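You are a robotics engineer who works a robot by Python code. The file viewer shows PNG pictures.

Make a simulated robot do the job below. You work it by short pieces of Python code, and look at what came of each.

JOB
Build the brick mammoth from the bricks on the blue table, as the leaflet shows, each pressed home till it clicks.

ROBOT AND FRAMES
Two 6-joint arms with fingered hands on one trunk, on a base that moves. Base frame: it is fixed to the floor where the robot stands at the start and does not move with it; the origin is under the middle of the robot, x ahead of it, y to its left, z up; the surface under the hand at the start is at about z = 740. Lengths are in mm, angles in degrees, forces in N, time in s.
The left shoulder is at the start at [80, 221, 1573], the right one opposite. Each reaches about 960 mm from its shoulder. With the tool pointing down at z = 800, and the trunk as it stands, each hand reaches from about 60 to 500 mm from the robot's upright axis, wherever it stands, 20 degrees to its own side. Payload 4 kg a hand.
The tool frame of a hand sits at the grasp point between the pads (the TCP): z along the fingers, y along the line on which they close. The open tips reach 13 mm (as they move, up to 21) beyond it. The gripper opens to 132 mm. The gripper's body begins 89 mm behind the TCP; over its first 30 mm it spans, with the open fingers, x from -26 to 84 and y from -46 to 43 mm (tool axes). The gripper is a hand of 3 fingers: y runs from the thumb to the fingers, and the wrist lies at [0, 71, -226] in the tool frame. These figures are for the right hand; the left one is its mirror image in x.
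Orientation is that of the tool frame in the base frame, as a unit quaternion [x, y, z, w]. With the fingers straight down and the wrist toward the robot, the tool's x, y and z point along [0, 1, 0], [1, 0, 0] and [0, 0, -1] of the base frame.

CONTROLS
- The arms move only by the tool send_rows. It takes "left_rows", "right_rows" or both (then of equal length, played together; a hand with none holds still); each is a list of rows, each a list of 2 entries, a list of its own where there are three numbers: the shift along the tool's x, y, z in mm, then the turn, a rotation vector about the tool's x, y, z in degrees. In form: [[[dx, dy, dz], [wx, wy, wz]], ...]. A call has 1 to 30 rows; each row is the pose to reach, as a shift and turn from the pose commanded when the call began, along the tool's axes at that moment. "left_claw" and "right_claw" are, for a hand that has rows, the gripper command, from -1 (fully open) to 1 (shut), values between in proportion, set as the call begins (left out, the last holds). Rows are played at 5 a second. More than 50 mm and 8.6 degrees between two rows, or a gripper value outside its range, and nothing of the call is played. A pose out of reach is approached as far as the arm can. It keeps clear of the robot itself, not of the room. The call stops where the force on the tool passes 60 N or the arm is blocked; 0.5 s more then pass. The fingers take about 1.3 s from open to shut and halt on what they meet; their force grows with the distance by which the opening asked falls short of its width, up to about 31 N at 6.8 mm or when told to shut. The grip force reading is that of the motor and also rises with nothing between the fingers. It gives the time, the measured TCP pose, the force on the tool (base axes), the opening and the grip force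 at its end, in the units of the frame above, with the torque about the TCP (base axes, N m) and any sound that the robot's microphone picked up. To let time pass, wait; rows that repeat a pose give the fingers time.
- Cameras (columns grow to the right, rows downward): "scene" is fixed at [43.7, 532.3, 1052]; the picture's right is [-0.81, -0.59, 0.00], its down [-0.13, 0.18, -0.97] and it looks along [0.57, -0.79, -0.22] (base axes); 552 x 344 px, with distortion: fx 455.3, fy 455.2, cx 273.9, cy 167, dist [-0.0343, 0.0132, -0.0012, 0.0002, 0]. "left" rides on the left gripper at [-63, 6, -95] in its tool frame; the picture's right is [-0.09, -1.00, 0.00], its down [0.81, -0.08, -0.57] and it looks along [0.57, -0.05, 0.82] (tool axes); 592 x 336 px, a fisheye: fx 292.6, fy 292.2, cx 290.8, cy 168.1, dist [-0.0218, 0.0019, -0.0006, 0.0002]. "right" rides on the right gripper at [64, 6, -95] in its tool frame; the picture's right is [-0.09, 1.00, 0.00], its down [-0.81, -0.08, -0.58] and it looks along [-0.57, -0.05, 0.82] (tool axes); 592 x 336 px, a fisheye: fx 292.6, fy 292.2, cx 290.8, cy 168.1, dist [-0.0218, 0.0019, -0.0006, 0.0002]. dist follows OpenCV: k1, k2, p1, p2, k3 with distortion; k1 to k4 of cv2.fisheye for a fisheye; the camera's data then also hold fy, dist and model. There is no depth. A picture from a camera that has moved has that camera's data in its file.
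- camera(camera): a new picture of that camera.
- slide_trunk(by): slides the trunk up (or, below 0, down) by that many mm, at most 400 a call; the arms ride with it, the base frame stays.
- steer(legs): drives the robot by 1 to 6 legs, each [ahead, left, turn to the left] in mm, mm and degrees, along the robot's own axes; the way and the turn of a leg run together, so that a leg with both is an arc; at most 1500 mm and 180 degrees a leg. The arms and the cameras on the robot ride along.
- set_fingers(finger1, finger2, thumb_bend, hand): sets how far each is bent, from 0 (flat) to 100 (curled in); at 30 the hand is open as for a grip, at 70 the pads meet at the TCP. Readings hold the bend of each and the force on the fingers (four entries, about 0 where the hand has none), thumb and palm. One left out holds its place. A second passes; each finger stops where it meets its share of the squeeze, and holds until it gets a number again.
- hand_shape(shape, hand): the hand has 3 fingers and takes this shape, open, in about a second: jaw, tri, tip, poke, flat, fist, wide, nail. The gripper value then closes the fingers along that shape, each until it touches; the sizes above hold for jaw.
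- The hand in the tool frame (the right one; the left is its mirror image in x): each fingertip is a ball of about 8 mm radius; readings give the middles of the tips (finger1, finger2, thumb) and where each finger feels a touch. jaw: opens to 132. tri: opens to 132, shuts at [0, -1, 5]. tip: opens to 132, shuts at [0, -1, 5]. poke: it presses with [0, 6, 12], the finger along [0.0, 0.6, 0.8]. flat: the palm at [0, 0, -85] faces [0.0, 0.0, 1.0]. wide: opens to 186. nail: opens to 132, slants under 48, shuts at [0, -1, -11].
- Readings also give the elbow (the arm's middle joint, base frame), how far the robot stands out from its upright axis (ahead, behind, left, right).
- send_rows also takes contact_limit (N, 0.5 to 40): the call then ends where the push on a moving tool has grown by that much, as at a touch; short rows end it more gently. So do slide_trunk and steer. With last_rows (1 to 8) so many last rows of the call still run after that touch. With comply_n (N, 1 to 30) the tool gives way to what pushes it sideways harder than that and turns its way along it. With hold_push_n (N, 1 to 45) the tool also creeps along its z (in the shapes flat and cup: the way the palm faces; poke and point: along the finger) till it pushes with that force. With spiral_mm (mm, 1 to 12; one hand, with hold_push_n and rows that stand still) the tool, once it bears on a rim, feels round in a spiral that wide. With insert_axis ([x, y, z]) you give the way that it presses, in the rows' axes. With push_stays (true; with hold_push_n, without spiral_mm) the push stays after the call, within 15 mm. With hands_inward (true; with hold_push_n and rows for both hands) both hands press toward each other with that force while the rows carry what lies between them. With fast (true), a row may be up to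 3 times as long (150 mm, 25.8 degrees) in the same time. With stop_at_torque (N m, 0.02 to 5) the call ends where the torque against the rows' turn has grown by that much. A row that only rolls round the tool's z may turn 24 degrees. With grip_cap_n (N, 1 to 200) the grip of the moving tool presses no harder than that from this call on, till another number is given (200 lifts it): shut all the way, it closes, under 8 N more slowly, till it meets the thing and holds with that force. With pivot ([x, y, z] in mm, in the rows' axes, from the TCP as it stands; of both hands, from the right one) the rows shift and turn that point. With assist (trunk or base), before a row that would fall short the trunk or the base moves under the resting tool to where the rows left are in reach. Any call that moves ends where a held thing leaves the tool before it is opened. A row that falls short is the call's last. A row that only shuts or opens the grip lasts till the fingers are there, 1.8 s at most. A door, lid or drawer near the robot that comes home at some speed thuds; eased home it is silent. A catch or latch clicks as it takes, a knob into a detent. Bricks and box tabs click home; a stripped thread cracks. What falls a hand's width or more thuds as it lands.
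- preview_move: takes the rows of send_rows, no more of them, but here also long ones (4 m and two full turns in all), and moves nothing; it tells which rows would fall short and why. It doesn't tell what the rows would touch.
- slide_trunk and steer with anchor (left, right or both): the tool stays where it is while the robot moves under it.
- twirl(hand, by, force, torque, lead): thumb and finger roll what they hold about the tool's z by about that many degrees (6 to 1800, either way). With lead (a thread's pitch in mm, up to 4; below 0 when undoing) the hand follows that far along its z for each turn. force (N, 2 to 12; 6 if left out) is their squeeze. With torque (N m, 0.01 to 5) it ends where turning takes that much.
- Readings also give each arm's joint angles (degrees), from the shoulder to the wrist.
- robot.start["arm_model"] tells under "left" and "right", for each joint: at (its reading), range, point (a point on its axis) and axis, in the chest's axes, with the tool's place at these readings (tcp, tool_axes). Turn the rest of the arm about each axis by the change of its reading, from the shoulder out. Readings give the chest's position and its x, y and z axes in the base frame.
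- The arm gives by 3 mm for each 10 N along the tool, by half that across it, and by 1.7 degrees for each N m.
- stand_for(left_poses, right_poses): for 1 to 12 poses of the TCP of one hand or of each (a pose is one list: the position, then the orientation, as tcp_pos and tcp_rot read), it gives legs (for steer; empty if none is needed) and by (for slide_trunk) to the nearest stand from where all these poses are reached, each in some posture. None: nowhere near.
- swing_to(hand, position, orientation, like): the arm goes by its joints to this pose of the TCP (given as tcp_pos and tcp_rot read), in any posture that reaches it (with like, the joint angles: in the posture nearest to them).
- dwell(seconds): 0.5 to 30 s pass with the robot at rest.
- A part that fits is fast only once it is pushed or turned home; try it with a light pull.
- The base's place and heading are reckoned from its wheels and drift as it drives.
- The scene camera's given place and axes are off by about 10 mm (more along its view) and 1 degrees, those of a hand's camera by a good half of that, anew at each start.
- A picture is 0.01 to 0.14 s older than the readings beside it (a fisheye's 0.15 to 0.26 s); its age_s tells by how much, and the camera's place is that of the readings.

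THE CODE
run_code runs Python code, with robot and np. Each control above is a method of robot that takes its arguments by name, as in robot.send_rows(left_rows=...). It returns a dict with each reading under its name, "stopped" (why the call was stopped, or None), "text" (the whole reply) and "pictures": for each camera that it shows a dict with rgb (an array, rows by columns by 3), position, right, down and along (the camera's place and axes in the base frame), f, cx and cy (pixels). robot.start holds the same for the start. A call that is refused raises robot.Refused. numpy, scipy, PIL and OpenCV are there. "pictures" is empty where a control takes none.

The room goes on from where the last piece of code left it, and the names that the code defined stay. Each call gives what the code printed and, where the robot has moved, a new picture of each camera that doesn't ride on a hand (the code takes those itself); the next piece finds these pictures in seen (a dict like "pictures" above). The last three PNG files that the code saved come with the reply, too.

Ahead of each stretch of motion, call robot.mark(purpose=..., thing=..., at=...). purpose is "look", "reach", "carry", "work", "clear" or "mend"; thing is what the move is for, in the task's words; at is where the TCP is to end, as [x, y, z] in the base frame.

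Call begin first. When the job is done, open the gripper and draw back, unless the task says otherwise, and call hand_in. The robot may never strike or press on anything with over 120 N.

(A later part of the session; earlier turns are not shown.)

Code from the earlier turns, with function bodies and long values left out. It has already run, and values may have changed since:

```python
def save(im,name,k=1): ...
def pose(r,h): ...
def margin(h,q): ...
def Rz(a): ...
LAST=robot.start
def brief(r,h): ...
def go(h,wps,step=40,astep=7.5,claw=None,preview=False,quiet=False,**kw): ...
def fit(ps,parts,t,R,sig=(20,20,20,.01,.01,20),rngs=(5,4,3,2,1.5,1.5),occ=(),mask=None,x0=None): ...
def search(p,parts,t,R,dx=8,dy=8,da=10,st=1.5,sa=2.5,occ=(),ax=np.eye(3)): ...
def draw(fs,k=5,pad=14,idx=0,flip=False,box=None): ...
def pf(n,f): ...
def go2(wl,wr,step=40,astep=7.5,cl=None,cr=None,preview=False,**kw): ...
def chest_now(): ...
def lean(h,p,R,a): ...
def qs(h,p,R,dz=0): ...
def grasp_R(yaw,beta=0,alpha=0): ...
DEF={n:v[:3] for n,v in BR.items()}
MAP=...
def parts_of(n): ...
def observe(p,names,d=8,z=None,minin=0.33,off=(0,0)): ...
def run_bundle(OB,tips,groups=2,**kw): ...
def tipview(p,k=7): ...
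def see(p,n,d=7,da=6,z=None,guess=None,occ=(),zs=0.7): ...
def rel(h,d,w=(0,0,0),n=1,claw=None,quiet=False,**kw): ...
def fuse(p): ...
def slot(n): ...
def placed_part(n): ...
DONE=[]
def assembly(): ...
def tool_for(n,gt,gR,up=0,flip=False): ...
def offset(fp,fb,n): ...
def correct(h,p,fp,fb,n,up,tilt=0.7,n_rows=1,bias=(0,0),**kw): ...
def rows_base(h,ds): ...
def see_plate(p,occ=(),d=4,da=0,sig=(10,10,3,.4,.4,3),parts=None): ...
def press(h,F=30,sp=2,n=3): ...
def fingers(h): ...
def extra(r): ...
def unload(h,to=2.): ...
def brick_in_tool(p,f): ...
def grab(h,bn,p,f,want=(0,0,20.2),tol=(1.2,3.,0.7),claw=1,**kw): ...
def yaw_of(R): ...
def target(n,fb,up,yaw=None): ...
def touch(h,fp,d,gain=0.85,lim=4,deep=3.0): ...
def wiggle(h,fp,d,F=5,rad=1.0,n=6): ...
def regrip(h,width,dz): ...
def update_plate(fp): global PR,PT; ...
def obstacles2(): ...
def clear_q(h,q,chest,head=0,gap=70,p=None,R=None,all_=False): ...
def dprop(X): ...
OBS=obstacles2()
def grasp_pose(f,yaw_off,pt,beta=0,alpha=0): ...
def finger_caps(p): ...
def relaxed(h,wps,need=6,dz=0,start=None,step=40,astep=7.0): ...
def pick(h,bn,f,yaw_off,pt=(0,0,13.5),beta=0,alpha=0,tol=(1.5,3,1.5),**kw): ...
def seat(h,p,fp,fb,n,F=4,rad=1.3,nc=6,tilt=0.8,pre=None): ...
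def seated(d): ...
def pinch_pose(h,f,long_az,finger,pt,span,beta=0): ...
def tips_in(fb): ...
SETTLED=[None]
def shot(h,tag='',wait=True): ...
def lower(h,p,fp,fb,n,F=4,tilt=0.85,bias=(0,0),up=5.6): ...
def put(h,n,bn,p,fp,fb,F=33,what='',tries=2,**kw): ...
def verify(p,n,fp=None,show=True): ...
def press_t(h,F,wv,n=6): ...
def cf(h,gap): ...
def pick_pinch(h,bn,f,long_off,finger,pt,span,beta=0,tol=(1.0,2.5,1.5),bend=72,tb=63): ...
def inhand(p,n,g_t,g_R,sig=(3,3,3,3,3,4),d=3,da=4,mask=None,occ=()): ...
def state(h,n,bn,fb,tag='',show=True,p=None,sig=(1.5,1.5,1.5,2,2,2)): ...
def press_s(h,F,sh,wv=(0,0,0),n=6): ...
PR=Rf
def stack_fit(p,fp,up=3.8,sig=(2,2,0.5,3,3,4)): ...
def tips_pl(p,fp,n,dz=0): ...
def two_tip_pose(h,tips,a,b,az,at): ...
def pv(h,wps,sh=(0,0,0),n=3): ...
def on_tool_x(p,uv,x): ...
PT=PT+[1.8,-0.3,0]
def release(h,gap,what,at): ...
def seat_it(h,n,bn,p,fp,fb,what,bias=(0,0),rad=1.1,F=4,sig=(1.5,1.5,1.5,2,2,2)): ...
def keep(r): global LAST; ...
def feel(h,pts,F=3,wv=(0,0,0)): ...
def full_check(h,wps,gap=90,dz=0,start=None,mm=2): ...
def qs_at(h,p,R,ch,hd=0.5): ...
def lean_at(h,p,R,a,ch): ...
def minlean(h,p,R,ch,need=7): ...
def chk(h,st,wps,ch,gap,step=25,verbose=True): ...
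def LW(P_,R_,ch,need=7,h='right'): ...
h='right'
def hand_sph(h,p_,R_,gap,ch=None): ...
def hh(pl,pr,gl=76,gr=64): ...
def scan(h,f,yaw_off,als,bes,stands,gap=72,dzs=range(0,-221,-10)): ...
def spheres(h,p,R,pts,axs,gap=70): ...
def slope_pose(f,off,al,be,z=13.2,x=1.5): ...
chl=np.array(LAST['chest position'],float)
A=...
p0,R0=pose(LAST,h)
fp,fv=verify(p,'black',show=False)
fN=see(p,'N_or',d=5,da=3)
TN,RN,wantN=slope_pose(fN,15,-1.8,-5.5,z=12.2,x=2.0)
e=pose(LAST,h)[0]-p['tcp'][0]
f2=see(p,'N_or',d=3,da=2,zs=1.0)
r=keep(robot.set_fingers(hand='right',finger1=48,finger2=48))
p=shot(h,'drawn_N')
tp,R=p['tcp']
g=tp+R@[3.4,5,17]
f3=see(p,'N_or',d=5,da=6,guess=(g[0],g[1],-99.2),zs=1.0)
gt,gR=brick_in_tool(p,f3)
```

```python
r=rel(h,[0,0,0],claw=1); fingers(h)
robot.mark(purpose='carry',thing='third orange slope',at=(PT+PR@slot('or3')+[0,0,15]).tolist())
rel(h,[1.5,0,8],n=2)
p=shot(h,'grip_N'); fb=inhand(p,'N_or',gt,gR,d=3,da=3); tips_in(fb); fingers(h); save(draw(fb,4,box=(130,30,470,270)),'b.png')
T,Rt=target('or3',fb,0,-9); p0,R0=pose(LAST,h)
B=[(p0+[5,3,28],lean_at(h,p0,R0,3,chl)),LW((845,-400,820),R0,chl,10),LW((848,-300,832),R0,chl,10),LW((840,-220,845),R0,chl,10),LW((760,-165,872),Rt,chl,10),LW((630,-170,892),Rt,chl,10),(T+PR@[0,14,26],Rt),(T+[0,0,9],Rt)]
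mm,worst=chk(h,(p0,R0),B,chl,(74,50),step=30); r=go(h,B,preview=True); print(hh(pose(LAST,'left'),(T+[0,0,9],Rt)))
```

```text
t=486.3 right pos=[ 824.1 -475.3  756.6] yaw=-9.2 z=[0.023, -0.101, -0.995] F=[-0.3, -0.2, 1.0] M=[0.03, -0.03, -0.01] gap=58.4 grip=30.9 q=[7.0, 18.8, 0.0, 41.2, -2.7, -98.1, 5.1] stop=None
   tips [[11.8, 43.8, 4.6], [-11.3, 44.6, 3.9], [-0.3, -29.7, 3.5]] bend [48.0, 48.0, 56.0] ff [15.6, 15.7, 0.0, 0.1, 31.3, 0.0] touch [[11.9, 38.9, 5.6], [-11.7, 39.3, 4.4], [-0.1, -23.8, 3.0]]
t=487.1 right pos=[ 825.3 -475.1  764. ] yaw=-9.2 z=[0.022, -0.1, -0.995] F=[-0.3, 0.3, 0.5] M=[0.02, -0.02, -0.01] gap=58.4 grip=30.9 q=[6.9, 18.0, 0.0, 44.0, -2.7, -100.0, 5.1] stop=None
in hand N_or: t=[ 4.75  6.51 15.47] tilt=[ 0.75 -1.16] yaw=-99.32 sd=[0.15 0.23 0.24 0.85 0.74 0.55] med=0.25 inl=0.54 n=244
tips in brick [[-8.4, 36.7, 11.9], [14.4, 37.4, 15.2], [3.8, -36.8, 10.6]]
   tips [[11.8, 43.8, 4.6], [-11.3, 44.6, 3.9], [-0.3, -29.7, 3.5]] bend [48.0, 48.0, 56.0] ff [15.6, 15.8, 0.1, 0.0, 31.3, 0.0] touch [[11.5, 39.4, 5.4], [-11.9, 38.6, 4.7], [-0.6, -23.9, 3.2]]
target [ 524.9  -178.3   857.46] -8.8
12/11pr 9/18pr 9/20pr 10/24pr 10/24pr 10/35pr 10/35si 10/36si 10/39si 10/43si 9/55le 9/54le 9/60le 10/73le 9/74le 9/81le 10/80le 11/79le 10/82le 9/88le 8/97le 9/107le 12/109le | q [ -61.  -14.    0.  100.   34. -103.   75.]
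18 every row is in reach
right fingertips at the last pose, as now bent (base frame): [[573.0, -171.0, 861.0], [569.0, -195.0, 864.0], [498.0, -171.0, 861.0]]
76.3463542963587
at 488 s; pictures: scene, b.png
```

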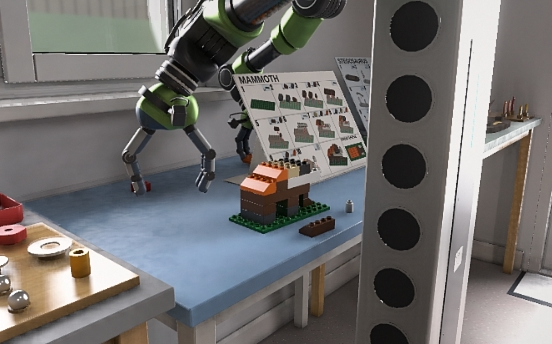

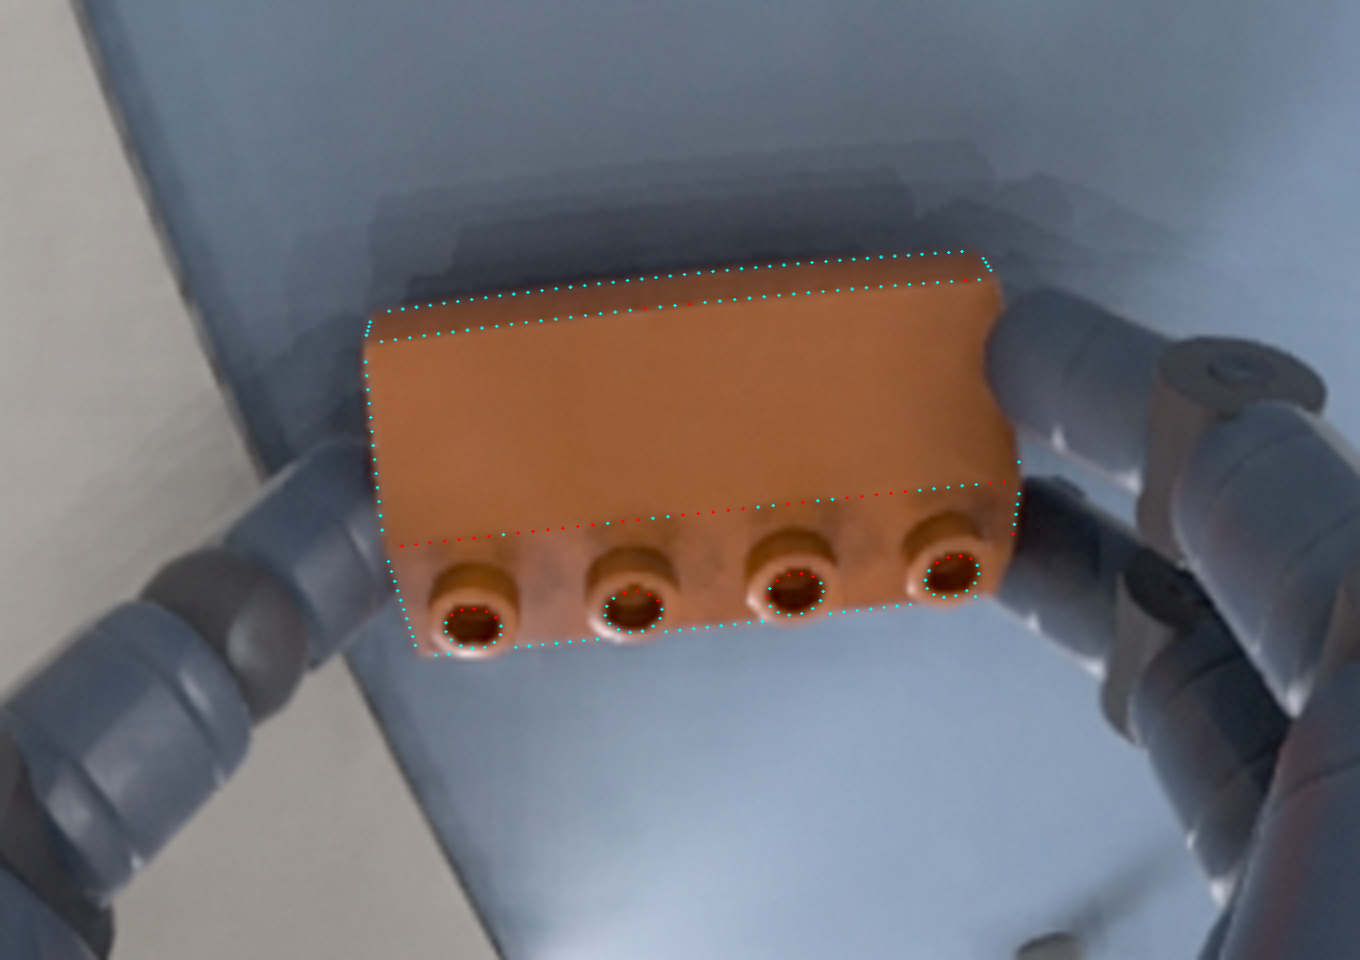

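```python
r=go(h,B,step=40); extra(r)
p,fp,fb,d,w=state(h,'or3','N_or',fb); tips_in(fb)
```

```text
t=492.6 right pos=[ 528.2 -175.5  865. ] yaw=-9.0 z=[0.036, -0.122, -0.992] F=[-1.0, 0.6, 0.0] M=[-0.02, 0.02, -0.01] gap=58.0 grip=30.5 q=[-62.0, -13.6, 0.0, 99.1, 33.6, -102.2, 76.2] stop=None
plate: t=[ 532.88 -178.59  739.09] yaw=-99.11 dx=[-0.5  -0.5  -0.41  0.54 -0.03  0.01] sd=[0.44 0.37 0.25 0.2  0.27 0.1 ] med=0.44 inl=0.29 n=523
in hand N_or: t=[ 4.72  6.09 15.75] tilt=[-0.51  0.76] yaw=-99.27 sd=[0.12 0.21 0.21 0.78 0.63 0.5 ] med=0.26 inl=0.54 n=243
offset i,j,up [-6.4   2.34  7.35] turn [ 0.68 -1.2  -0.15]
tips in brick [[-8.3, 37.2, 12.0], [14.6, 37.9, 15.1], [3.9, -36.3, 11.1]]
at 493 s; pictures: scene, a.png
```

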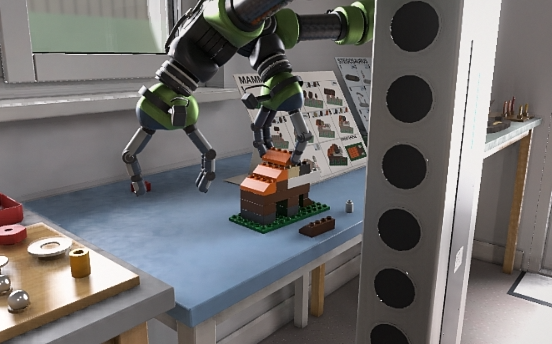

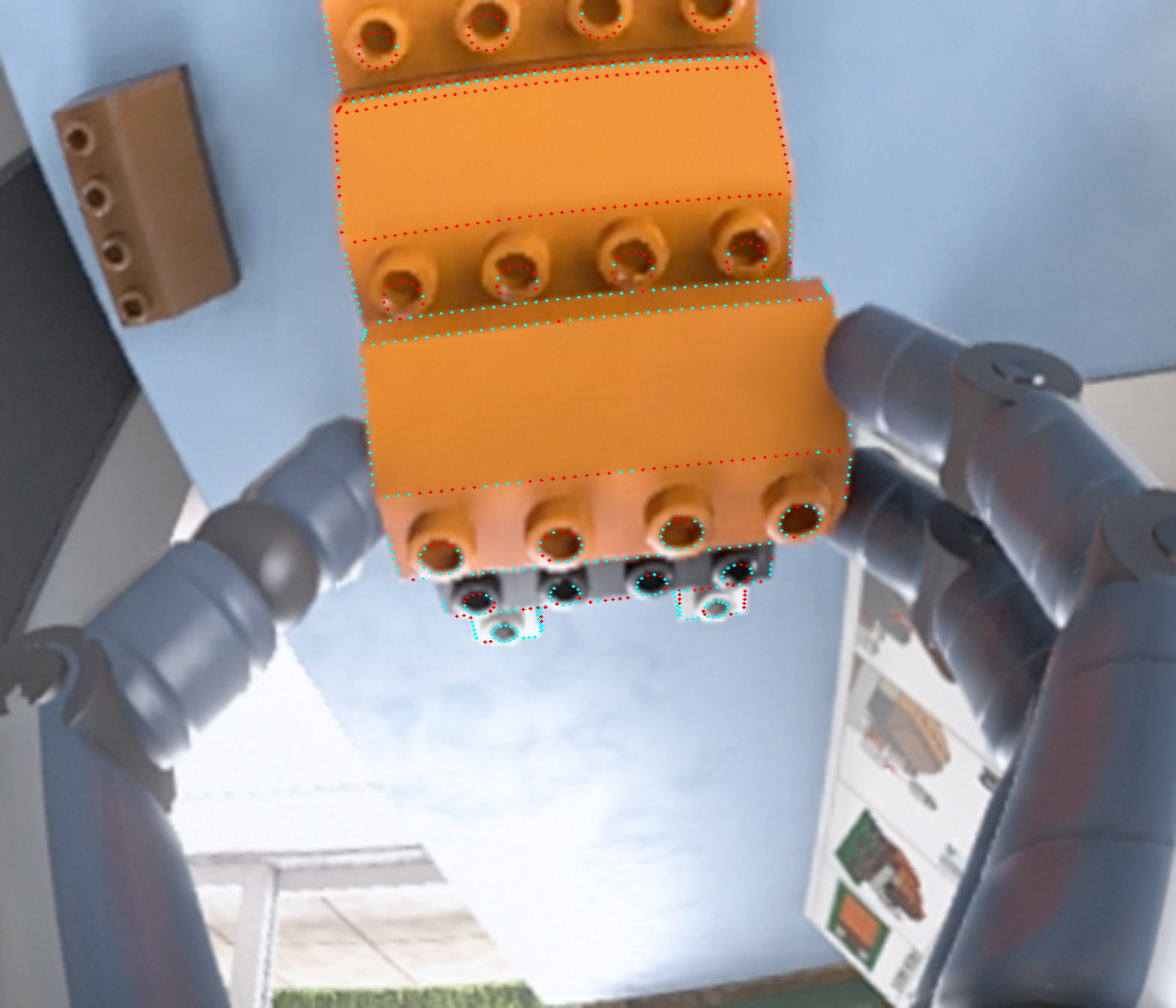

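```python
def see_plate(p,occ=(),d=4,da=0,sig=(10,10,3,.4,.4,3),parts=None):
    parts=parts or assembly(); res=[]
    for dz in (0,1.5,-1.5,3):
        t,R=search(p,parts,PT+[0,0,dz],PR,d,d,da,0.8,1,occ=occ)
        res.append(fit(p,parts,t,R,sig=sig,rngs=(3,2,1.5,1.5,1.5),occ=occ))
        if res[-1]['inl']>0.5: break
    f=max(res,key=lambda f:f['inl']); pf('plate',f); return f
p,fp,fb,d,w=state(h,'or3','N_or',fb,p=p)
```

```text
plate: t=[ 532.99 -177.81  739.87] yaw=-99.18 dx=[-0.39  1.09  1.87 -0.06  0.12 -0.06] sd=[0.39 0.28 0.17 0.16 0.24 0.09] med=0.31 inl=0.45 n=531
in hand N_or: t=[ 4.67  6.1  15.78] tilt=[-0.54  0.99] yaw=-99.21 sd=[0.12 0.21 0.21 0.78 0.62 0.5 ] med=0.25 inl=0.53 n=243
offset i,j,up [-4.39  2.26  6.61] turn [ 0.8  -0.81 -0.03]
at 493 s; pictures: a.png
```

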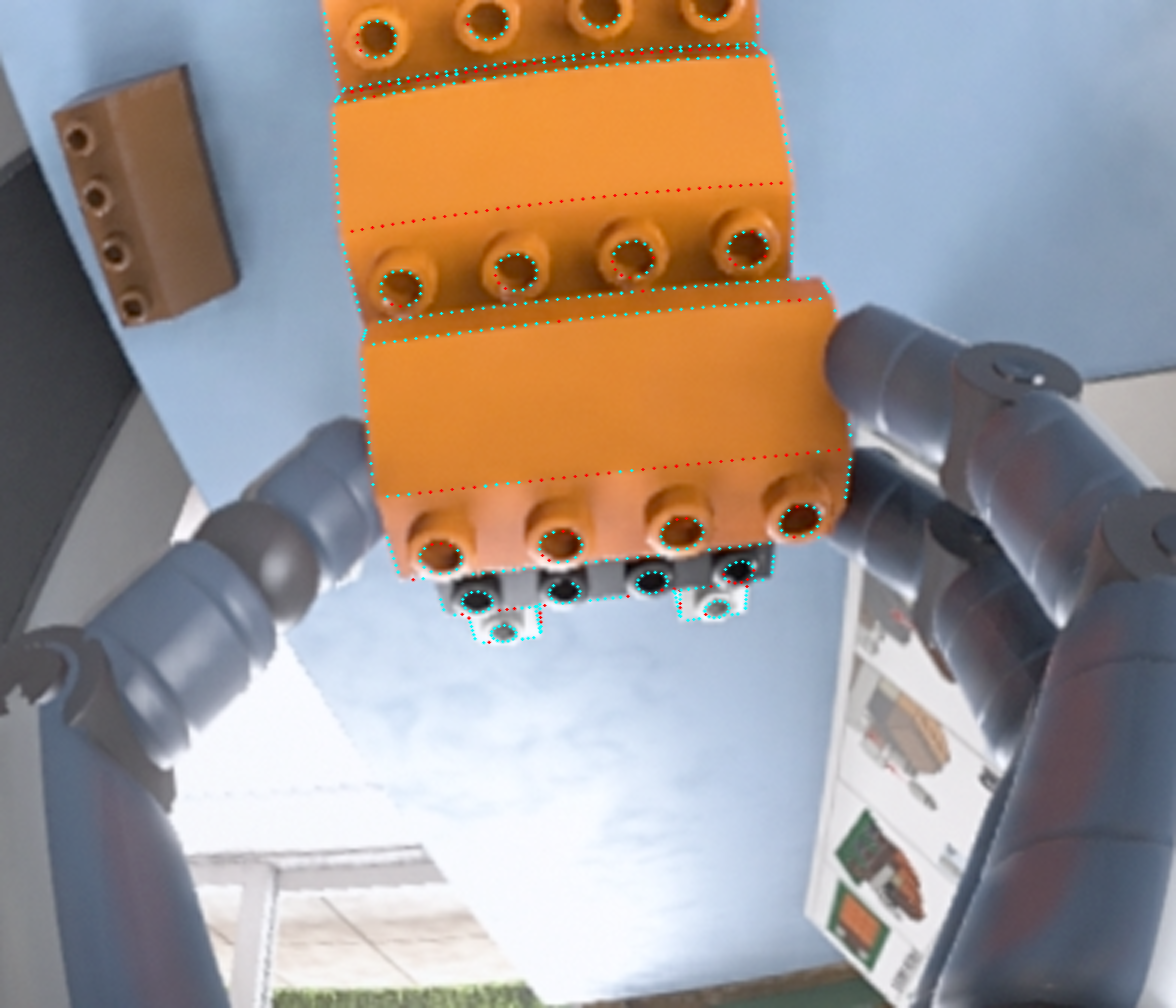

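```python
import inspect
p,fp,fb,d,w=seat_it(h,'or3','N_or',p,fp,fb,'third orange slope')
```

```text
offset i,j,up [-4.39  2.26  6.61] turn [ 0.8  -0.81 -0.03]
offset i,j,up [-4.39  2.26  6.61] turn [ 0.8  -0.81 -0.03]
t=494.4 right pos=[ 526.  -179.5  861.4] yaw=-9.0 z=[0.025, -0.107, -0.994] F=[0.1, -0.4, 0.7] M=[-0.01, -0.01, 0.01] gap=57.7 grip=30.5 q=[-61.4, -14.7, 0.0, 99.5, 34.2, -101.7, 75.0] stop=None
plate: t=[ 533.44 -178.22  739.37] yaw=-99.12 dx=[-0.35  0.39 -0.13 -0.04  0.05  0.06] sd=[0.39 0.27 0.17 0.15 0.24 0.09] med=0.32 inl=0.39 n=569
in hand N_or: t=[ 4.67  6.13 15.76] tilt=[0.   0.03] yaw=-99.14 sd=[0.13 0.2  0.21 0.75 0.62 0.47] med=0.23 inl=0.56 n=242
offset i,j,up [ 0.53 -0.36  4.07] turn [ 0.05  0.01 -0.02]
offset i,j,up [ 0.53 -0.36  4.07] turn [ 0.05  0.01 -0.02]
t=497.1 right pos=[ 526.9 -178.8  861.1] yaw=-9.1 z=[0.025, -0.107, -0.994] F=[-0.5, -0.7, 5.4] M=[-0.02, -0.04, 0.01] gap=57.6 grip=30.8 q=[-61.2, -14.4, 0.0, 99.1, 34.2, -101.6, 74.8] stop=None
plate: t=[ 534.25 -177.42  739.43] yaw=-99.45 dx=[ 0.01 -0.01 -0.07  0.02  0.04 -0.32] sd=[0.38 0.27 0.16 0.15 0.23 0.09] med=0.35 inl=0.39 n=554
in hand N_or: t=[ 4.67  5.99 15.58] tilt=[-0.    0.16] yaw=-99.15 sd=[0.12 0.2  0.21 0.75 0.63 0.47] med=0.22 inl=0.58 n=242
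offset i,j,up [ 0.11 -0.04  3.47] turn [ 0.07 -0.17  0.3 ]
SEATED
at 497 s; pictures: scene, a.png
```

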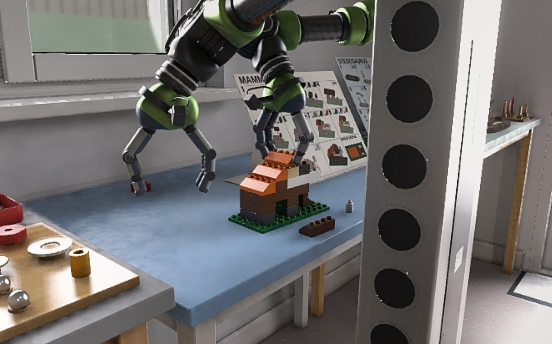

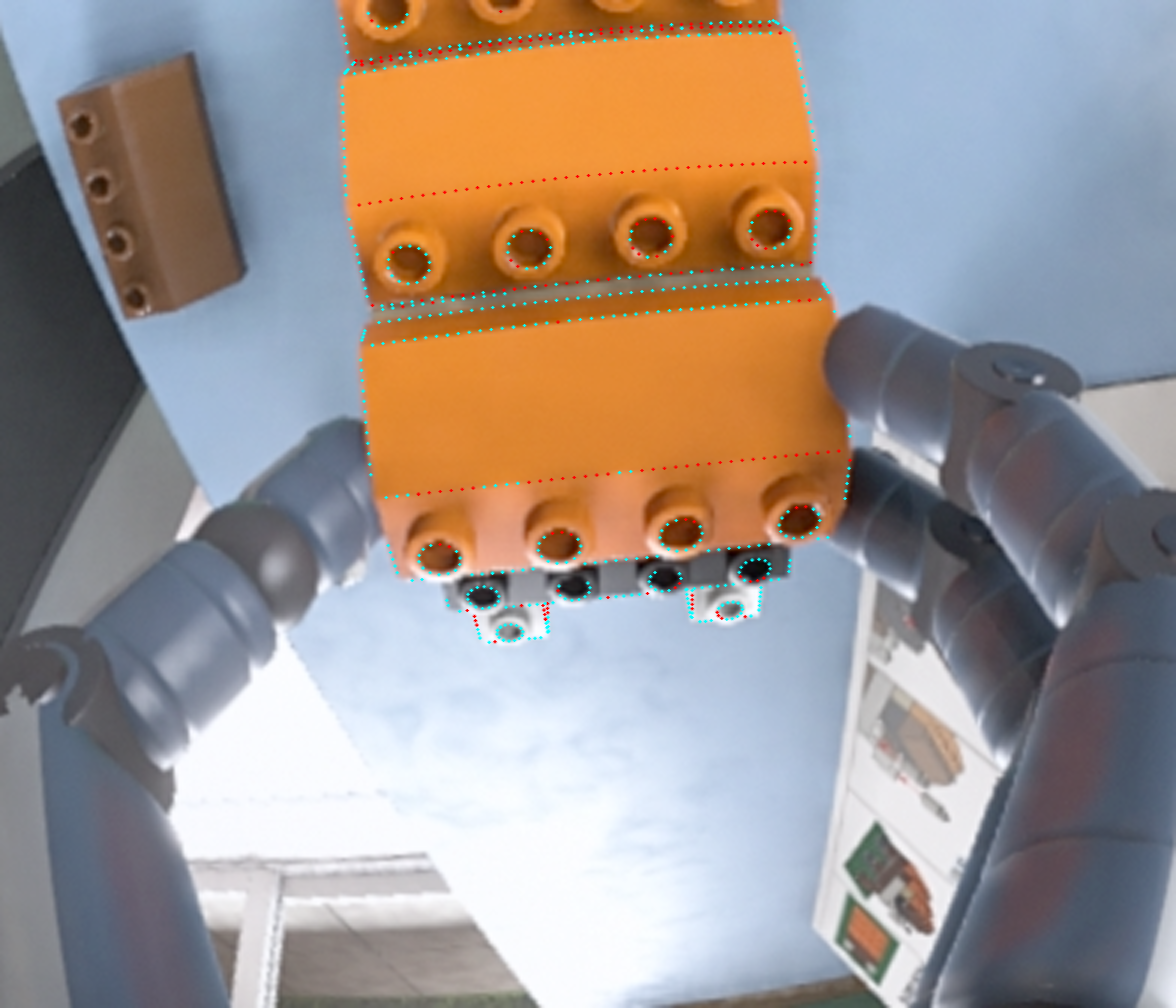

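```python
r=press_s(h,33,[0,0,0])
p,fp,fb,d,w=state(h,'or3','N_or',fb)
```

```text
!! 498.5 heard: click
t=498.5 right pos=[ 524.4 -178.6  856.5] yaw=-9.0 z=[0.031, -0.113, -0.993] F=[-4.1, -4.8, 31.3] M=[-0.12, -0.42, 0.03] gap=58.8 grip=30.9 q=[-61.7, -14.1, 0.0, 97.9, 33.8, -100.7, 74.8] stop=None
   > heard: click
   tips [[12.4, 45.0, 4.0], [-12.5, 45.1, 5.4], [-0.2, -28.9, 3.0]] bend [48.0, 48.0, 56.0] ff [17.2, 16.8, 0.1, 0.0, 35.9, 0.0] touch [[11.2, 39.9, 4.4], [-11.3, 39.9, 5.4], [0.6, -24.4, 3.1]]
plate: t=[ 533.36 -177.31  739.92] yaw=-99.43 dx=[-0.1   0.11  0.42 -0.13  0.12  0.02] sd=[0.38 0.26 0.15 0.15 0.23 0.09] med=0.29 inl=0.43 n=509
in hand N_or: t=[ 4.2   6.98 13.97] tilt=[-0.25  0.44] yaw=-98.91 sd=[0.13 0.26 0.22 0.78 0.68 0.61] med=0.27 inl=0.52 n=208
offset i,j,up [ 0.34 -0.04 -0.02] turn [ 0.41 -0.25  0.51]
at 499 s; pictures: scene, a.png
```

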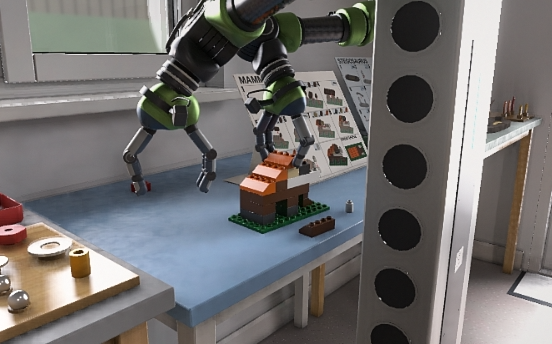

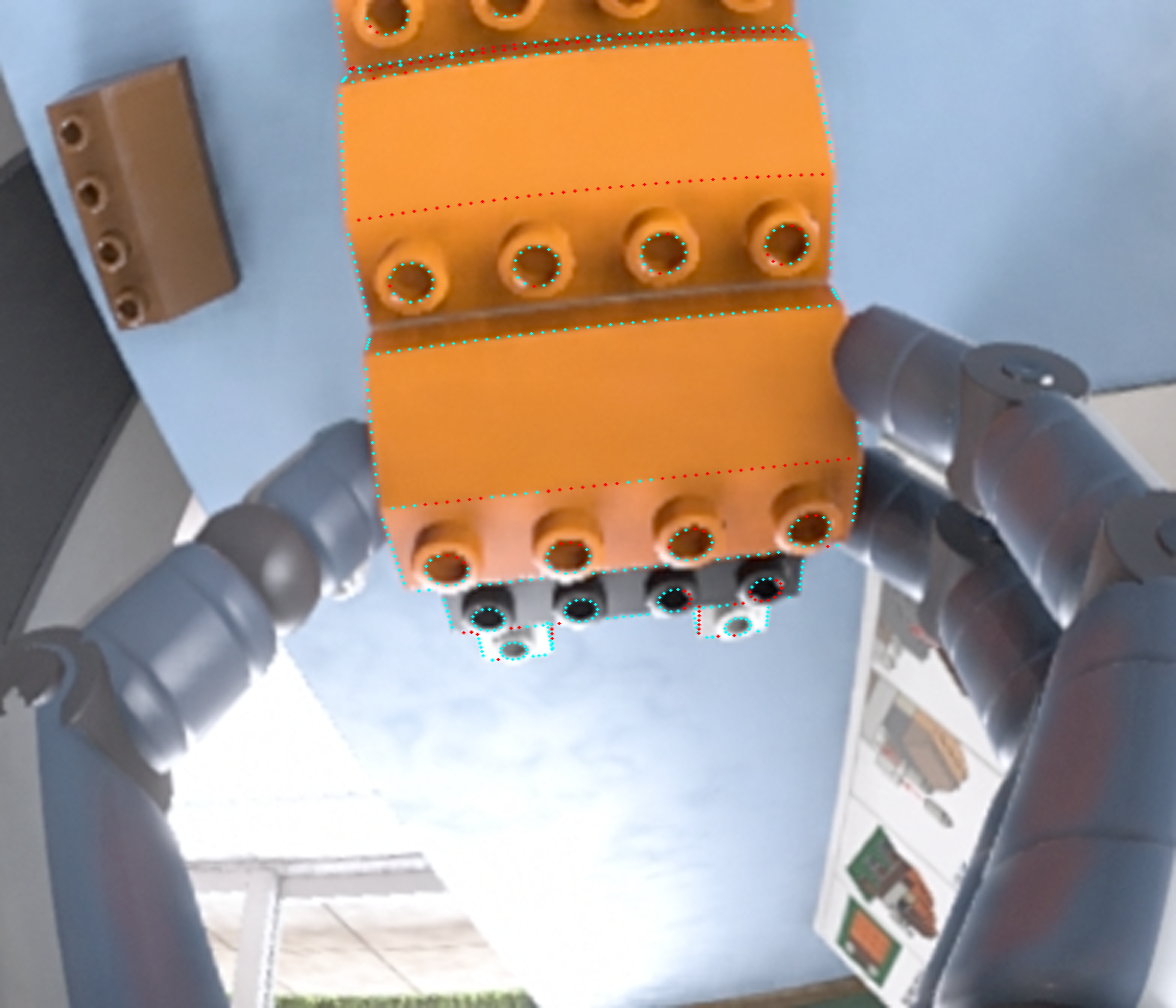

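```python
DONE.append('or3'); update_plate(fp); p_or3=p
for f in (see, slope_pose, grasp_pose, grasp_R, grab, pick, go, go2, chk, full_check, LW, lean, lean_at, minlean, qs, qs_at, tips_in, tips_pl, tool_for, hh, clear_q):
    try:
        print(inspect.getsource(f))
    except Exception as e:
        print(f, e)
print(MAP)
```

```text
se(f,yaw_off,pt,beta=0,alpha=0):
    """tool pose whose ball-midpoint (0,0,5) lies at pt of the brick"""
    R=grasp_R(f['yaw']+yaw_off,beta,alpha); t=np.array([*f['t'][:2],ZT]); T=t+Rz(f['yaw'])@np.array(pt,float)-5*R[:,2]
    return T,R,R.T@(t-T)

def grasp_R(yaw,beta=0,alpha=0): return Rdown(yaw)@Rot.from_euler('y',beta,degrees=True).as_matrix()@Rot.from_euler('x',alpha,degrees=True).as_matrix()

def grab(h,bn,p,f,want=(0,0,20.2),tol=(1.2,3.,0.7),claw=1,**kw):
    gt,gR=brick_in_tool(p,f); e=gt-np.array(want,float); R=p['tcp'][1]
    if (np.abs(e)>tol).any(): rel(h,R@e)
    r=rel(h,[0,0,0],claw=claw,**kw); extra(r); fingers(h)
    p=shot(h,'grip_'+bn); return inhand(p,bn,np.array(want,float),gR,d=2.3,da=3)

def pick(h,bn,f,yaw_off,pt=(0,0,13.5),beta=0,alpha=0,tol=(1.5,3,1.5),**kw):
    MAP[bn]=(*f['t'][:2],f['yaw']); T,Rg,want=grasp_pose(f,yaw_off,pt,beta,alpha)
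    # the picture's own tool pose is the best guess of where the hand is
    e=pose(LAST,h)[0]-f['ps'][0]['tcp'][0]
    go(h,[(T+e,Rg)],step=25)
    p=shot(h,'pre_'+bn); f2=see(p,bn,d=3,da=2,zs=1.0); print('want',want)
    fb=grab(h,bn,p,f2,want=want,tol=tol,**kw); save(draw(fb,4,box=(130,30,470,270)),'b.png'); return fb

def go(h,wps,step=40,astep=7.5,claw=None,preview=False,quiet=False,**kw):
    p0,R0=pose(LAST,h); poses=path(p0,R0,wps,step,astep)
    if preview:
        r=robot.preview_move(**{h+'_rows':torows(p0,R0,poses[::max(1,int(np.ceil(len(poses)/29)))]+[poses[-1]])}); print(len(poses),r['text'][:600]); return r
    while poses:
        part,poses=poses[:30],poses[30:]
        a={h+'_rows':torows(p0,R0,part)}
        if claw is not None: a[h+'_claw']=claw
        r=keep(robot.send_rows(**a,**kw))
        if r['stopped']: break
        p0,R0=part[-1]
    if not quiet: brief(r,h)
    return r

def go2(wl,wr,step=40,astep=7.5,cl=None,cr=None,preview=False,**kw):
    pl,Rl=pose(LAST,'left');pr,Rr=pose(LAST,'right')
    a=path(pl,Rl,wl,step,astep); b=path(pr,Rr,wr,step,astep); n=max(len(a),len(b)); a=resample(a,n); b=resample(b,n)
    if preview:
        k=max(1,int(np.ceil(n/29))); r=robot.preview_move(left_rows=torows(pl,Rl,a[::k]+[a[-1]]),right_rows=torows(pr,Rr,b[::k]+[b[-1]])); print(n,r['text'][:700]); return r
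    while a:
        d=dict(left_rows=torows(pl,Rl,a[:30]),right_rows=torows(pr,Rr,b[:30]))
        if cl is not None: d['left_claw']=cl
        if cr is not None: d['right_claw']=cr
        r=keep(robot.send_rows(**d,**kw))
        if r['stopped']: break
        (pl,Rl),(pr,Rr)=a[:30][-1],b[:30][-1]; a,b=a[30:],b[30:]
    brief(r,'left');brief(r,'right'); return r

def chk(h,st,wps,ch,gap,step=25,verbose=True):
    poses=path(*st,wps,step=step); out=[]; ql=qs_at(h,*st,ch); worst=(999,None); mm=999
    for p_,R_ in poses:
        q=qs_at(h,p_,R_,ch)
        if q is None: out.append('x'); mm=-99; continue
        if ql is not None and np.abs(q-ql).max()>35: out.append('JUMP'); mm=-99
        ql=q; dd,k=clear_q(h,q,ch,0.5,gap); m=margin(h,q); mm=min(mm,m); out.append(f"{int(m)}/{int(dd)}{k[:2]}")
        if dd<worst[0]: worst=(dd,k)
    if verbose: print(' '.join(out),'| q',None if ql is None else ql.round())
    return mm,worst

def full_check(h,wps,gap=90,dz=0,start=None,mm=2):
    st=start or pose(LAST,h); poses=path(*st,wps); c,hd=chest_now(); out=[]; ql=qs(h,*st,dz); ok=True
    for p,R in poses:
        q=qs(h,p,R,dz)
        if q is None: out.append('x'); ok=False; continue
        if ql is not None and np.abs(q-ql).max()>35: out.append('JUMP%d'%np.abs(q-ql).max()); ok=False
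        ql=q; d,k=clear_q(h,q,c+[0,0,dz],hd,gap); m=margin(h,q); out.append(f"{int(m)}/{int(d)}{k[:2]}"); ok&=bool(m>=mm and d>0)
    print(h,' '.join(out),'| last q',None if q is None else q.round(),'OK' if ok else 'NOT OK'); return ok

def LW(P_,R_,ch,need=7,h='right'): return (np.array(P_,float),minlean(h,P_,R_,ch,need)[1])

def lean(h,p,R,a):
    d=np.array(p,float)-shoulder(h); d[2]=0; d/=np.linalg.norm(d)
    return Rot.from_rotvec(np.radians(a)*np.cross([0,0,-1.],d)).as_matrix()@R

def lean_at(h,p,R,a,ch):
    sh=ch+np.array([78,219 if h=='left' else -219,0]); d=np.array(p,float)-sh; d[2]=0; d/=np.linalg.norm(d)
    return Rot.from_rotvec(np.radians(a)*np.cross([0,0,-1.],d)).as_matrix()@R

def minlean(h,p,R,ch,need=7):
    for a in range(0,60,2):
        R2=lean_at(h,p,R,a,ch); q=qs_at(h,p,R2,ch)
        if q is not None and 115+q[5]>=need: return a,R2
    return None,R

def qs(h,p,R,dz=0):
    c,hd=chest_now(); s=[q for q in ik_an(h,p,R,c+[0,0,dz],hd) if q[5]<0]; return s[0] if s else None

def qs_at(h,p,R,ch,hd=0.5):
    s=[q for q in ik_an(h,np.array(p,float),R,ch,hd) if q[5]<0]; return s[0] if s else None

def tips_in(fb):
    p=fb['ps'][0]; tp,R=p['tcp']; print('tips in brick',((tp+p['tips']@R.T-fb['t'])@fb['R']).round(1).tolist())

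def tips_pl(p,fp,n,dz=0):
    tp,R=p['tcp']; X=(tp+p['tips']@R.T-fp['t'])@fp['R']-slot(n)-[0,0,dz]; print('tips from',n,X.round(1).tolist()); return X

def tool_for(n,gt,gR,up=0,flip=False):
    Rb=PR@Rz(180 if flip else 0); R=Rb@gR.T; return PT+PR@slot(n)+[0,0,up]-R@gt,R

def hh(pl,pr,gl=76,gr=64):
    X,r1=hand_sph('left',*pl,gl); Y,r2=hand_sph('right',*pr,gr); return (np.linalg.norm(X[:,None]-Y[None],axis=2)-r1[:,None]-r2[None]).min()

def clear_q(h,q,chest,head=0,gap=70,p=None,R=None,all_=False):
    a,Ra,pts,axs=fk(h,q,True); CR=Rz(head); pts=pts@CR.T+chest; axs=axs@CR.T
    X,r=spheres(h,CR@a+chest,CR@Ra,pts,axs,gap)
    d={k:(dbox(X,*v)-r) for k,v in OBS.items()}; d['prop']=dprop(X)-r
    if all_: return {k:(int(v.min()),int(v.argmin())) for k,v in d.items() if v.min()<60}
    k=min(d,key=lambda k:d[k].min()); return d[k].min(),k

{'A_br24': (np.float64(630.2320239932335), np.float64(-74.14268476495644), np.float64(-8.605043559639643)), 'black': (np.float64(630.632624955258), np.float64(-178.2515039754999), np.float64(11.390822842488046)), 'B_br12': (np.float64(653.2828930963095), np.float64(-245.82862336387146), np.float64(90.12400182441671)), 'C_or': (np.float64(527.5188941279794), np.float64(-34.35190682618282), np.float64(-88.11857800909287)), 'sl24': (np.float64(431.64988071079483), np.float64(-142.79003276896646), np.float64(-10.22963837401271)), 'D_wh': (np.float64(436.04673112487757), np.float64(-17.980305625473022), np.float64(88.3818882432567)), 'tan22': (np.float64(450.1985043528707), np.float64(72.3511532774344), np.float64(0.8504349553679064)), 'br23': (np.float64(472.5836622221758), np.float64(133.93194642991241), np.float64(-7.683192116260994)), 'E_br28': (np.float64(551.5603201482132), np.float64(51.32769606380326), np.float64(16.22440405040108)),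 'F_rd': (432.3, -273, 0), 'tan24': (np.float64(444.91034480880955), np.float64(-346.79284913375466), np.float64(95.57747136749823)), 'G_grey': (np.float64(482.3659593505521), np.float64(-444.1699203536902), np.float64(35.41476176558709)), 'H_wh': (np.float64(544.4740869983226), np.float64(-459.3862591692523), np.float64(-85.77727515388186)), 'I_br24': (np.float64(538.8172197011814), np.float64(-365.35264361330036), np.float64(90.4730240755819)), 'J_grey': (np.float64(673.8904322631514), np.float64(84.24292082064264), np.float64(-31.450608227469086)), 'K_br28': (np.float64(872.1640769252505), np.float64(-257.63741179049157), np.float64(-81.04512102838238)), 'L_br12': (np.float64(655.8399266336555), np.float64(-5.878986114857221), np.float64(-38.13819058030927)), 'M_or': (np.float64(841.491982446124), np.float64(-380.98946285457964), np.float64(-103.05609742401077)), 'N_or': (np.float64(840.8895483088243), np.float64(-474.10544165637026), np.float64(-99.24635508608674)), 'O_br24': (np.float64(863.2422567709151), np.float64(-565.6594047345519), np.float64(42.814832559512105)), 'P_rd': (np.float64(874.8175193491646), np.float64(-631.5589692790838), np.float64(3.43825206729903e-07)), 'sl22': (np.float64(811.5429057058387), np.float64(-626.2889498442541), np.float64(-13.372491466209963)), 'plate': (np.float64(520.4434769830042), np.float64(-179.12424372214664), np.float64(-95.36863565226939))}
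at 499 s; pictures: none, as the robot has not moved
```

```python
fs=see(p_or3,'sl24',d=5,da=3,zs=1.0)
save(draw(fs,4,box=(60,0,300,160)),'a.png')
print(LAST['text'][:3000])
print(OBS)
```

```text
sl24: t=[ 432.12 -145.99  739.18] yaw=-10.48 dx=[-0.53 -0.2  -0.32  0.    0.01 -1.25] sd=[0.3  0.17 0.53 0.19 0.2  0.31] med=0.14 inl=0.64 n=310
t: 498.5
left_tcp_pos: [569.6, 68.6, 852.1]
left_tcp_rot: [0.953, -0.303, -0.002, 0.0]
left_ft_force: [-0.1, 0.0, 0.3]
left_mean force: [-0.06, -0.05, -0.12]
left_wrist_torque: [-0.02, 0.02, -0.01]
left_finger_gap: 75.7
left_gripper_force: 0.1
left_shape: jaw
left_bend: [47.0, 47.0, 48.0]
left_finger forces: [0.0, 0.0, 0.0, 0.1, 0.0, 0.1]
left_fingertips: [[-11.5, 45.8, 5.0], [11.5, 46.2, 5.1], [0.3, -47.0, 4.8]]
left_joint angles: [-13.2, -43.4, 0.0, 113.1, -43.0, -60.4, -93.5]
left_elbow: [229.6, 82.3, 1231.9]
right_tcp_pos: [524.4, -178.6, 856.5]
right_tcp_rot: [0.76, 0.647, -0.025, 0.053]
right_ft_force: [-4.1, -4.8, 31.3]
right_mean force: [-1.26, -3.75, 21.2]
right_wrist_torque: [-0.12, -0.42, 0.03]
right_finger_gap: 58.8
right_gripper_force: 30.9
right_shape: wide
right_bend: [48.0, 48.0, 56.0]
right_finger forces: [17.2, 16.8, 0.1, 0.0, 35.9, 0.0]
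right_fingertips: [[12.4, 45.0, 4.0], [-12.5, 45.1, 5.4], [-0.2, -28.9, 3.0]]
right_touch: [[11.2, 39.9, 4.4], [-11.3, 39.9, 5.4], [0.6, -24.4, 3.1]]
right_joint angles: [-61.7, -14.1, 0.0, 97.9, 33.8, -100.7, 74.8]
right_elbow: [431.7, -460.2, 1156.9]
right joints allow a turn about the tool's z of: [90.0, -30.0]
trunk travel left (down, up): [-783.0, 57.0]
robot x, y, heading: [371.0, -190.4, 0.2]
stands out: [290.0, 290.0, 334.0, 341.0]
chest position: [373.5, -193.2, 1530.9]
chest axes: [[1.0, 0.0057, 0.0011], [-0.0057, 1.0, 0.0003], [-0.0011, -0.0004, 1.0]]
heard: click
{'leaflet': (array([ 657.76, -493.75,  873.23]), array([[ 0.86,  0.08,  0.5 ],
       [-0.07,  1.  , -0.04],
       [-0.5 ,  0.  ,  0.87]]), array([  3., 211., 151.])), 'sill': (array([1129.45,  140.17,  930.  ]), array([[ 1.  ,  0.08,  0.  ],
       [-0.08,  1.  , -0.  ],
       [-0.  ,  0.  ,  1.  ]]), array([150., 705.,  21.])), 'wall': (array([ 1124.35, -1236.16,  1000.  ]), array([[ 1.  ,  0.08,  0.  ],
       [-0.08,  1.  , -0.  ],
       [-0.  ,  0.  ,  1.  ]]), array([ 200.,  700., 1000.])), 'wall2': (array([1240.28,  159.03,  450.  ]), array([[ 1.  ,  0.08,  0.  ],
       [-0.08,  1.  , -0.  ],
       [-0.  ,  0.  ,  1.  ]]), array([200., 700., 500.])), 'window': (array([1330.28,  159.03, 1500.  ]), array([[ 1.  ,  0.08,  0.  ],
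       [-0.08,  1.  , -0.  ],
       [-0.  ,  0.  ,  1.  ]]), array([200., 700., 600.])), 'steg': (array([  660., -1130.,   900.]), array([[ 1.  ,  0.08,  0.  ],
       [-0.08,  1.  , -0.  ],
       [-0.  ,  0.  ,  1.  ]]), array([110., 230., 140.])), 'greytab': (array([760.09, 575.78, 400.  ]), array([[ 1.  ,  0.08,  0.  ],
       [-0.08,  1.  , -0.  ],
       [-0.  ,  0.  ,  1.  ]]), array([300., 402., 382.])), 'foot': (array([ 676.2 , -495.28,  741.  ]), array([[ 1.  ,  0.08,  0.  ],
       [-0.08,  1.  , -0.  ],
       [-0.  ,  0.  ,  1.  ]]), array([ 97. , 211. ,   2.5]))}
at 499 s; pictures: a.png
```

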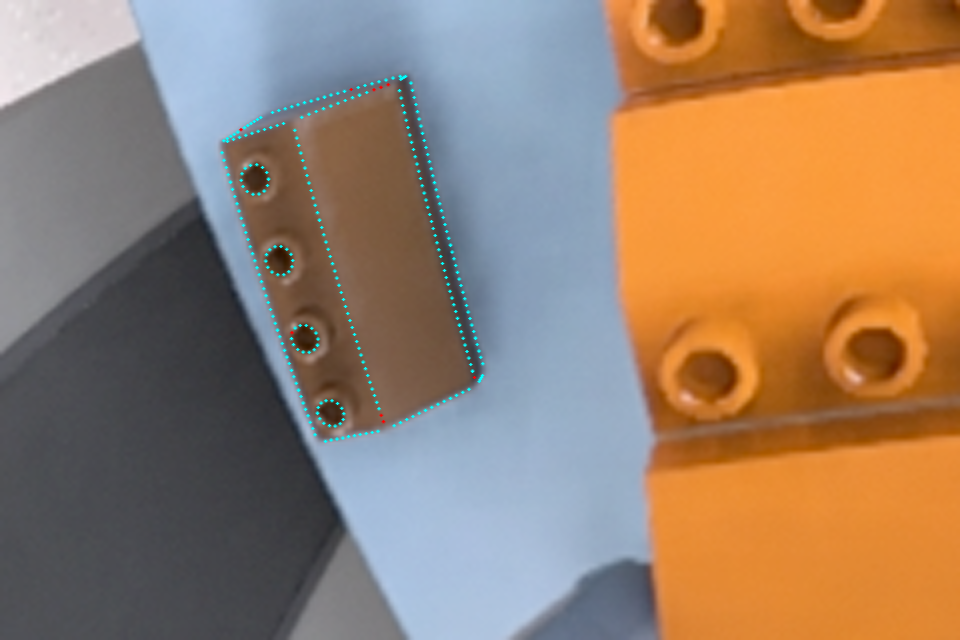

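```python
MAP['sl24']=(*fs['t'][:2],fs['yaw'])
print(DEF['sl24'], DEF['N_or'])
ch,hd=chest_now(); print(ch,hd)
for hh_,yo in (('right',90),('left',-90),('right',-90),('left',90)):
  for dx,dy,dz in ((0,0,0),(0,0,55),(-60,0,0),(-60,0,55),(-120,0,0),(0,-80,0),(0,80,0),(0,0,-60)):
    be=5 if yo==90 else -5
    T,R,want=grasp_pose(fs,yo,(-1.5,0,12.5),0,0)
    c=ch+[dx,dy,dz]
    q=qs_at(hh_,T,R,c); q1=qs_at(hh_,T+[0,0,125],R,c)
    gR=R.T@Rz(fs['yaw']); Tp,Rp=tool_for('sl24',want,gR,8)
    q2=qs_at(hh_,Tp,Rp,c)
    fm=lambda q: None if q is None else (q.round().astype(int).tolist(),int(margin(hh_,q)))
    print(hh_,yo,(dx,dy,dz),fm(q),fm(q1),round(yaw_of(Rp)),fm(q2))
```

```text
(2, 4, 's+') (2, 4, 's-')
[ 373.5 -193.2 1530.9] 0.2
right 90 (0, 0, 0) ([-91, 0, 0, 66, 8, -105, 11], 10) ([-91, -7, 0, 95, 10, -127, 15], -12) -9 ([-52, -20, 0, 104, 36, -103, 64], 12)
right 90 (0, 0, 55) ([-91, 7, 0, 45, 8, -92, 9], 16) ([-91, -5, 0, 84, 9, -118, 13], -2) -9 ([-52, -18, 0, 93, 35, -95, 59], 19)
right 90 (-60, 0, 0) ([-81, 1, 0, 65, 1, -106, 1], 9) ([-81, -6, 0, 94, 1, -128, 2], -13) -9 ([-42, -14, 0, 99, 33, -109, 57], 5)
right 90 (-60, 0, 55) ([-81, 8, 0, 44, 1, -92, 1], 22) ([-81, -4, 0, 83, 1, -119, 2], -3) -9 ([-42, -12, 0, 88, 31, -101, 52], 13)
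right 90 (-120, 0, 0) ([-71, 3, 0, 62, -5, -105, -8], 10) ([-71, -4, 0, 92, -6, -128, -10], -12) -9 ([-35, -7, 0, 93, 30, -113, 50], 1)
right 90 (0, -80, 0) ([-90, 15, 0, 47, 8, -101, 10], 14) ([-90, 6, 0, 81, 9, -126, 14], -11) -9 ([-61, -10, 0, 96, 38, -99, 72], 16)
right 90 (0, 80, 0) ([-91, -12, 0, 78, 8, -105, 11], 10) ([-91, -19, 0, 106, 10, -126, 15], -10) -9 ([-37, -29, 0, 110, 30, -108, 49], 6)
right 90 (0, 0, -60) ([-91, -4, 0, 82, 8, -116, 13], -1) ([-91, -7, 0, 105, 11, -137, 17], -22) -9 ([-52, -21, 0, 115, 37, -110, 70], 4)
left -90 (0, 0, 0) ([-97, -14, 0, 79, -2, -106, -4], 9) ([-97, -20, 0, 107, -3, -126, -5], -11) 171 ([-87, -23, 0, 106, -40, -77, -95], 19)
left -90 (0, 0, 55) ([-97, -8, 0, 63, -2, -95, -3], 9) ([-97, -18, 0, 96, -3, -117, -4], -2) 171 ([-87, -20, 0, 95, -42, -70, -89], 19)
left -90 (-60, 0, 0) ([-83, -13, 0, 79, -12, -104, -17], 10) ([-83, -20, 0, 107, -14, -124, -22], -9) 171 ([-73, -21, 0, 105, -38, -68, -107], 34)
left -90 (-60, 0, 55) ([-83, -8, 0, 63, -11, -94, -15], 21) ([-83, -18, 0, 96, -12, -116, -19], 0) 171 ([-73, -19, 0, 94, -41, -61, -101], 34)
left -90 (-120, 0, 0) ([-70, -11, 0, 77, -20, -101, -29], 13) ([-70, -18, 0, 105, -22, -121, -37], -5) 171 ([-60, -18, 0, 102, -34, -61, -119], 44)
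left -90 (0, -80, 0) ([-100, -24, 0, 87, 0, -102, -1], 6) ([-100, -32, 0, 114, 0, -122, -1], -6) 171 ([-86, -35, 0, 113, -41, -72, -93], 21)
left -90 (0, 80, 0) ([-96, -2, 0, 68, -3, -106, -5], 9) ([-96, -8, 0, 97, -4, -128, -7], -13) 171 ([-88, -11, 0, 97, -40, -79, -96], 18)
left -90 (0, 0, -60) ([-97, -18, 0, 93, -3, -116, -4], 0) ([-97, -21, 0, 117, -3, -136, -5], -21) 171 ([-87, -24, 0, 117, -39, -84, -101], 19)
right -90 (0, 0, 0) ([-99, -20, 0, 84, -27, -28, -140], 8) ([-99, -27, 0, 111, -17, -47, -152], 8) 171 ([-87, -24, 0, 107, -39, -89, -80], 19)
right -90 (0, 0, 55) ([-99, -14, 0, 68, -39, -20, -127], 8) ([-99, -25, 0, 100, -20, -39, -148], 8) 171 ([-87, -22, 0, 96, -40, -82, -74], 19)
right -90 (-60, 0, 0) ([-82, -20, 0, 84, -4, -24, -175], -2) ([-82, -27, 0, 111, -2, -44, -176], -4) 171 ([-72, -23, 0, 106, -40, -80, -92], 35)
right -90 (-60, 0, 55) ([-82, -15, 0, 68, -6, -14, -172], 0) ([-82, -25, 0, 100, -3, -35, -176], -3) 171 ([-72, -20, 0, 94, -42, -73, -86], 35)
right -90 (-120, 0, 0) ([-66, -18, 0, 82, 20, -27, 152], 20) ([-66, -25, 0, 110, 12, -46, 161], 10) 171 ([-59, -19, 0, 103, -39, -72, -103], 43)
right -90 (0, -80, 0) ([-96, -9, 0, 75, -23, -29, -147], 10) ([-96, -15, 0, 103, -14, -50, -157], 10) 171 ([-88, -12, 0, 98, -39, -91, -81], 19)
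right -90 (0, 80, 0) ([-105, -30, 0, 90, -37, -27, -125], 1) ([-105, -39, 0, 117, -24, -43, -141], 1) 171 ([-86, -36, 0, 113, -40, -84, -77], 20)
right -90 (0, 0, -60) ([-99, -24, 0, 98, -21, -37, -147], 8) ([-99, -29, 0, 122, -15, -56, -156], 8) 171 ([-87, -26, 0, 118, -40, -96, -86], 18)
left 90 (0, 0, 0) ([-92, -32, 0, 91, 17, -20, 157], 14) ([-92, -41, 0, 118, 10, -37, 166], 6) -9 ([-59, -13, 0, 99, 32, -111, 54], 3)
left 90 (0, 0, 55) ([-92, -26, 0, 76, 30, -11, 143], 14) ([-92, -38, 0, 107, 12, -30, 163], 8) -9 ([-59, -11, 0, 87, 30, -103, 49], 11)
left 90 (-60, 0, 0) ([-62, -30, 0, 90, 45, -35, 109], 35) ([-62, -39, 0, 117, 32, -49, 126], 26) -9 ([-50, -8, 0, 94, 28, -116, 46], 0)
left 90 (-60, 0, 55) ([-62, -25, 0, 75, 56, -29, 96], 41) ([-62, -36, 0, 106, 36, -43, 120], 30) -9 ([-50, -6, 0, 82, 26, -107, 41], 7)
left 90 (-120, 0, 0) ([-43, -26, 0, 88, 47, -49, 94], 40) ([-43, -34, 0, 115, 38, -63, 110], 32) -9 ([-43, -1, 0, 87, 24, -119, 38], -3)
left 90 (0, -80, 0) ([-97, -41, 0, 93, 12, -12, 165], 6) ([-97, -53, 0, 120, 5, -28, 172], 0) -9 ([-49, -23, 0, 106, 26, -114, 43], 0)
left 90 (0, 80, 0) ([-91, -22, 0, 85, 15, -25, 159], 13) ([-91, -29, 0, 112, 9, -44, 166], 5) -9 ([-66, -2, 0, 88, 34, -108, 60], 7)
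left 90 (0, 0, -60) ([-92, -37, 0, 104, 12, -28, 162], 9) ([-92, -44, 0, 129, 8, -46, 168], 4) -9 ([-59, -14, 0, 109, 34, -119, 60], -4)
at 499 s; pictures: none, as the robot has not moved
```

```python
release(h,88,'third orange slope',[526,-178,910])
r=keep(robot.slide_trunk(by=52)); brief(r,'right'); brief(r,'left'); print(LAST['trunk travel left (down, up)'], LAST['chest position'])
ch,hd=chest_now()
T,Rg,want=grasp_pose(fs,90,(-1.8,0,12.6),5,0); print(T,want)
p0,R0=pose(LAST,h)
wps=[LW((478,-160,893),grasp_R(35,3),ch,6),LW((440,-148,850),grasp_R(72,5),ch,6),LW(T+[0,0,42],Rg,ch,6)]
print([round(np.degrees(np.arccos(-R[2,2])),1) for _,R in wps])
full_check(h,wps+[(T,Rg)],gap=92); go(h,wps+[(T,Rg)],preview=True)
print(hh(pose(LAST,'left'),wps[-1],76,92))
```

```text
t=499.4 right pos=[ 526.3 -179.3  857.7] yaw=-9.0 z=[0.026, -0.114, -0.993] F=[0.4, 0.5, 0.9] M=[0.0, -0.13, 0.03] gap=58.9 grip=31.2 q=[-61.4, -14.2, 0.0, 98.4, 34.0, -101.3, 74.8] stop=None
t=502.1 right pos=[ 526.8 -179.1  909.3] yaw=-9.1 z=[0.021, -0.111, -0.994] F=[-0.1, 0.4, 0.2] M=[0.01, 0.0, 0.03] gap=88.6 grip=0.0 q=[-61.1, -14.2, 0.0, 98.2, 34.2, -101.4, 74.6] stop=None
t=502.1 left pos=[569.4  69.3 903.1] yaw=-125.3 z=[-0.004, -0.001, -1.0] F=[0.2, -0.1, -0.1] M=[0.0, 0.01, 0.0] gap=75.7 grip=0.1 q=[-13.2, -43.5, 0.0, 113.2, -43.0, -60.4, -93.6] stop=None
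[-835.0, 5.0] [375.9, -191.8, 1581.8]
[ 430.78 -145.75  757.08] [-2.89 -0.   17.4 ]
[np.float64(6.6), np.float64(7.4), np.float64(5.0)]
right 12/122le 11/130le 9/140le 8/150le 7/161le 7/172le 6/184le 5/193le 5/202le 5/210le 5/207fo 6/204fo 9/192fo 16/183fo 19/179fo | last q [-88.   6.   0.  48.   9. -93.   4.] OK
15 every row is in reach
right fingertips at the last pose, as now bent (base frame): [[428.0, -93.0, 753.0], [451.0, -98.0, 751.0], [420.0, -199.0, 753.0]]
46.276949855101705
at 502 s; pictures: scene
```

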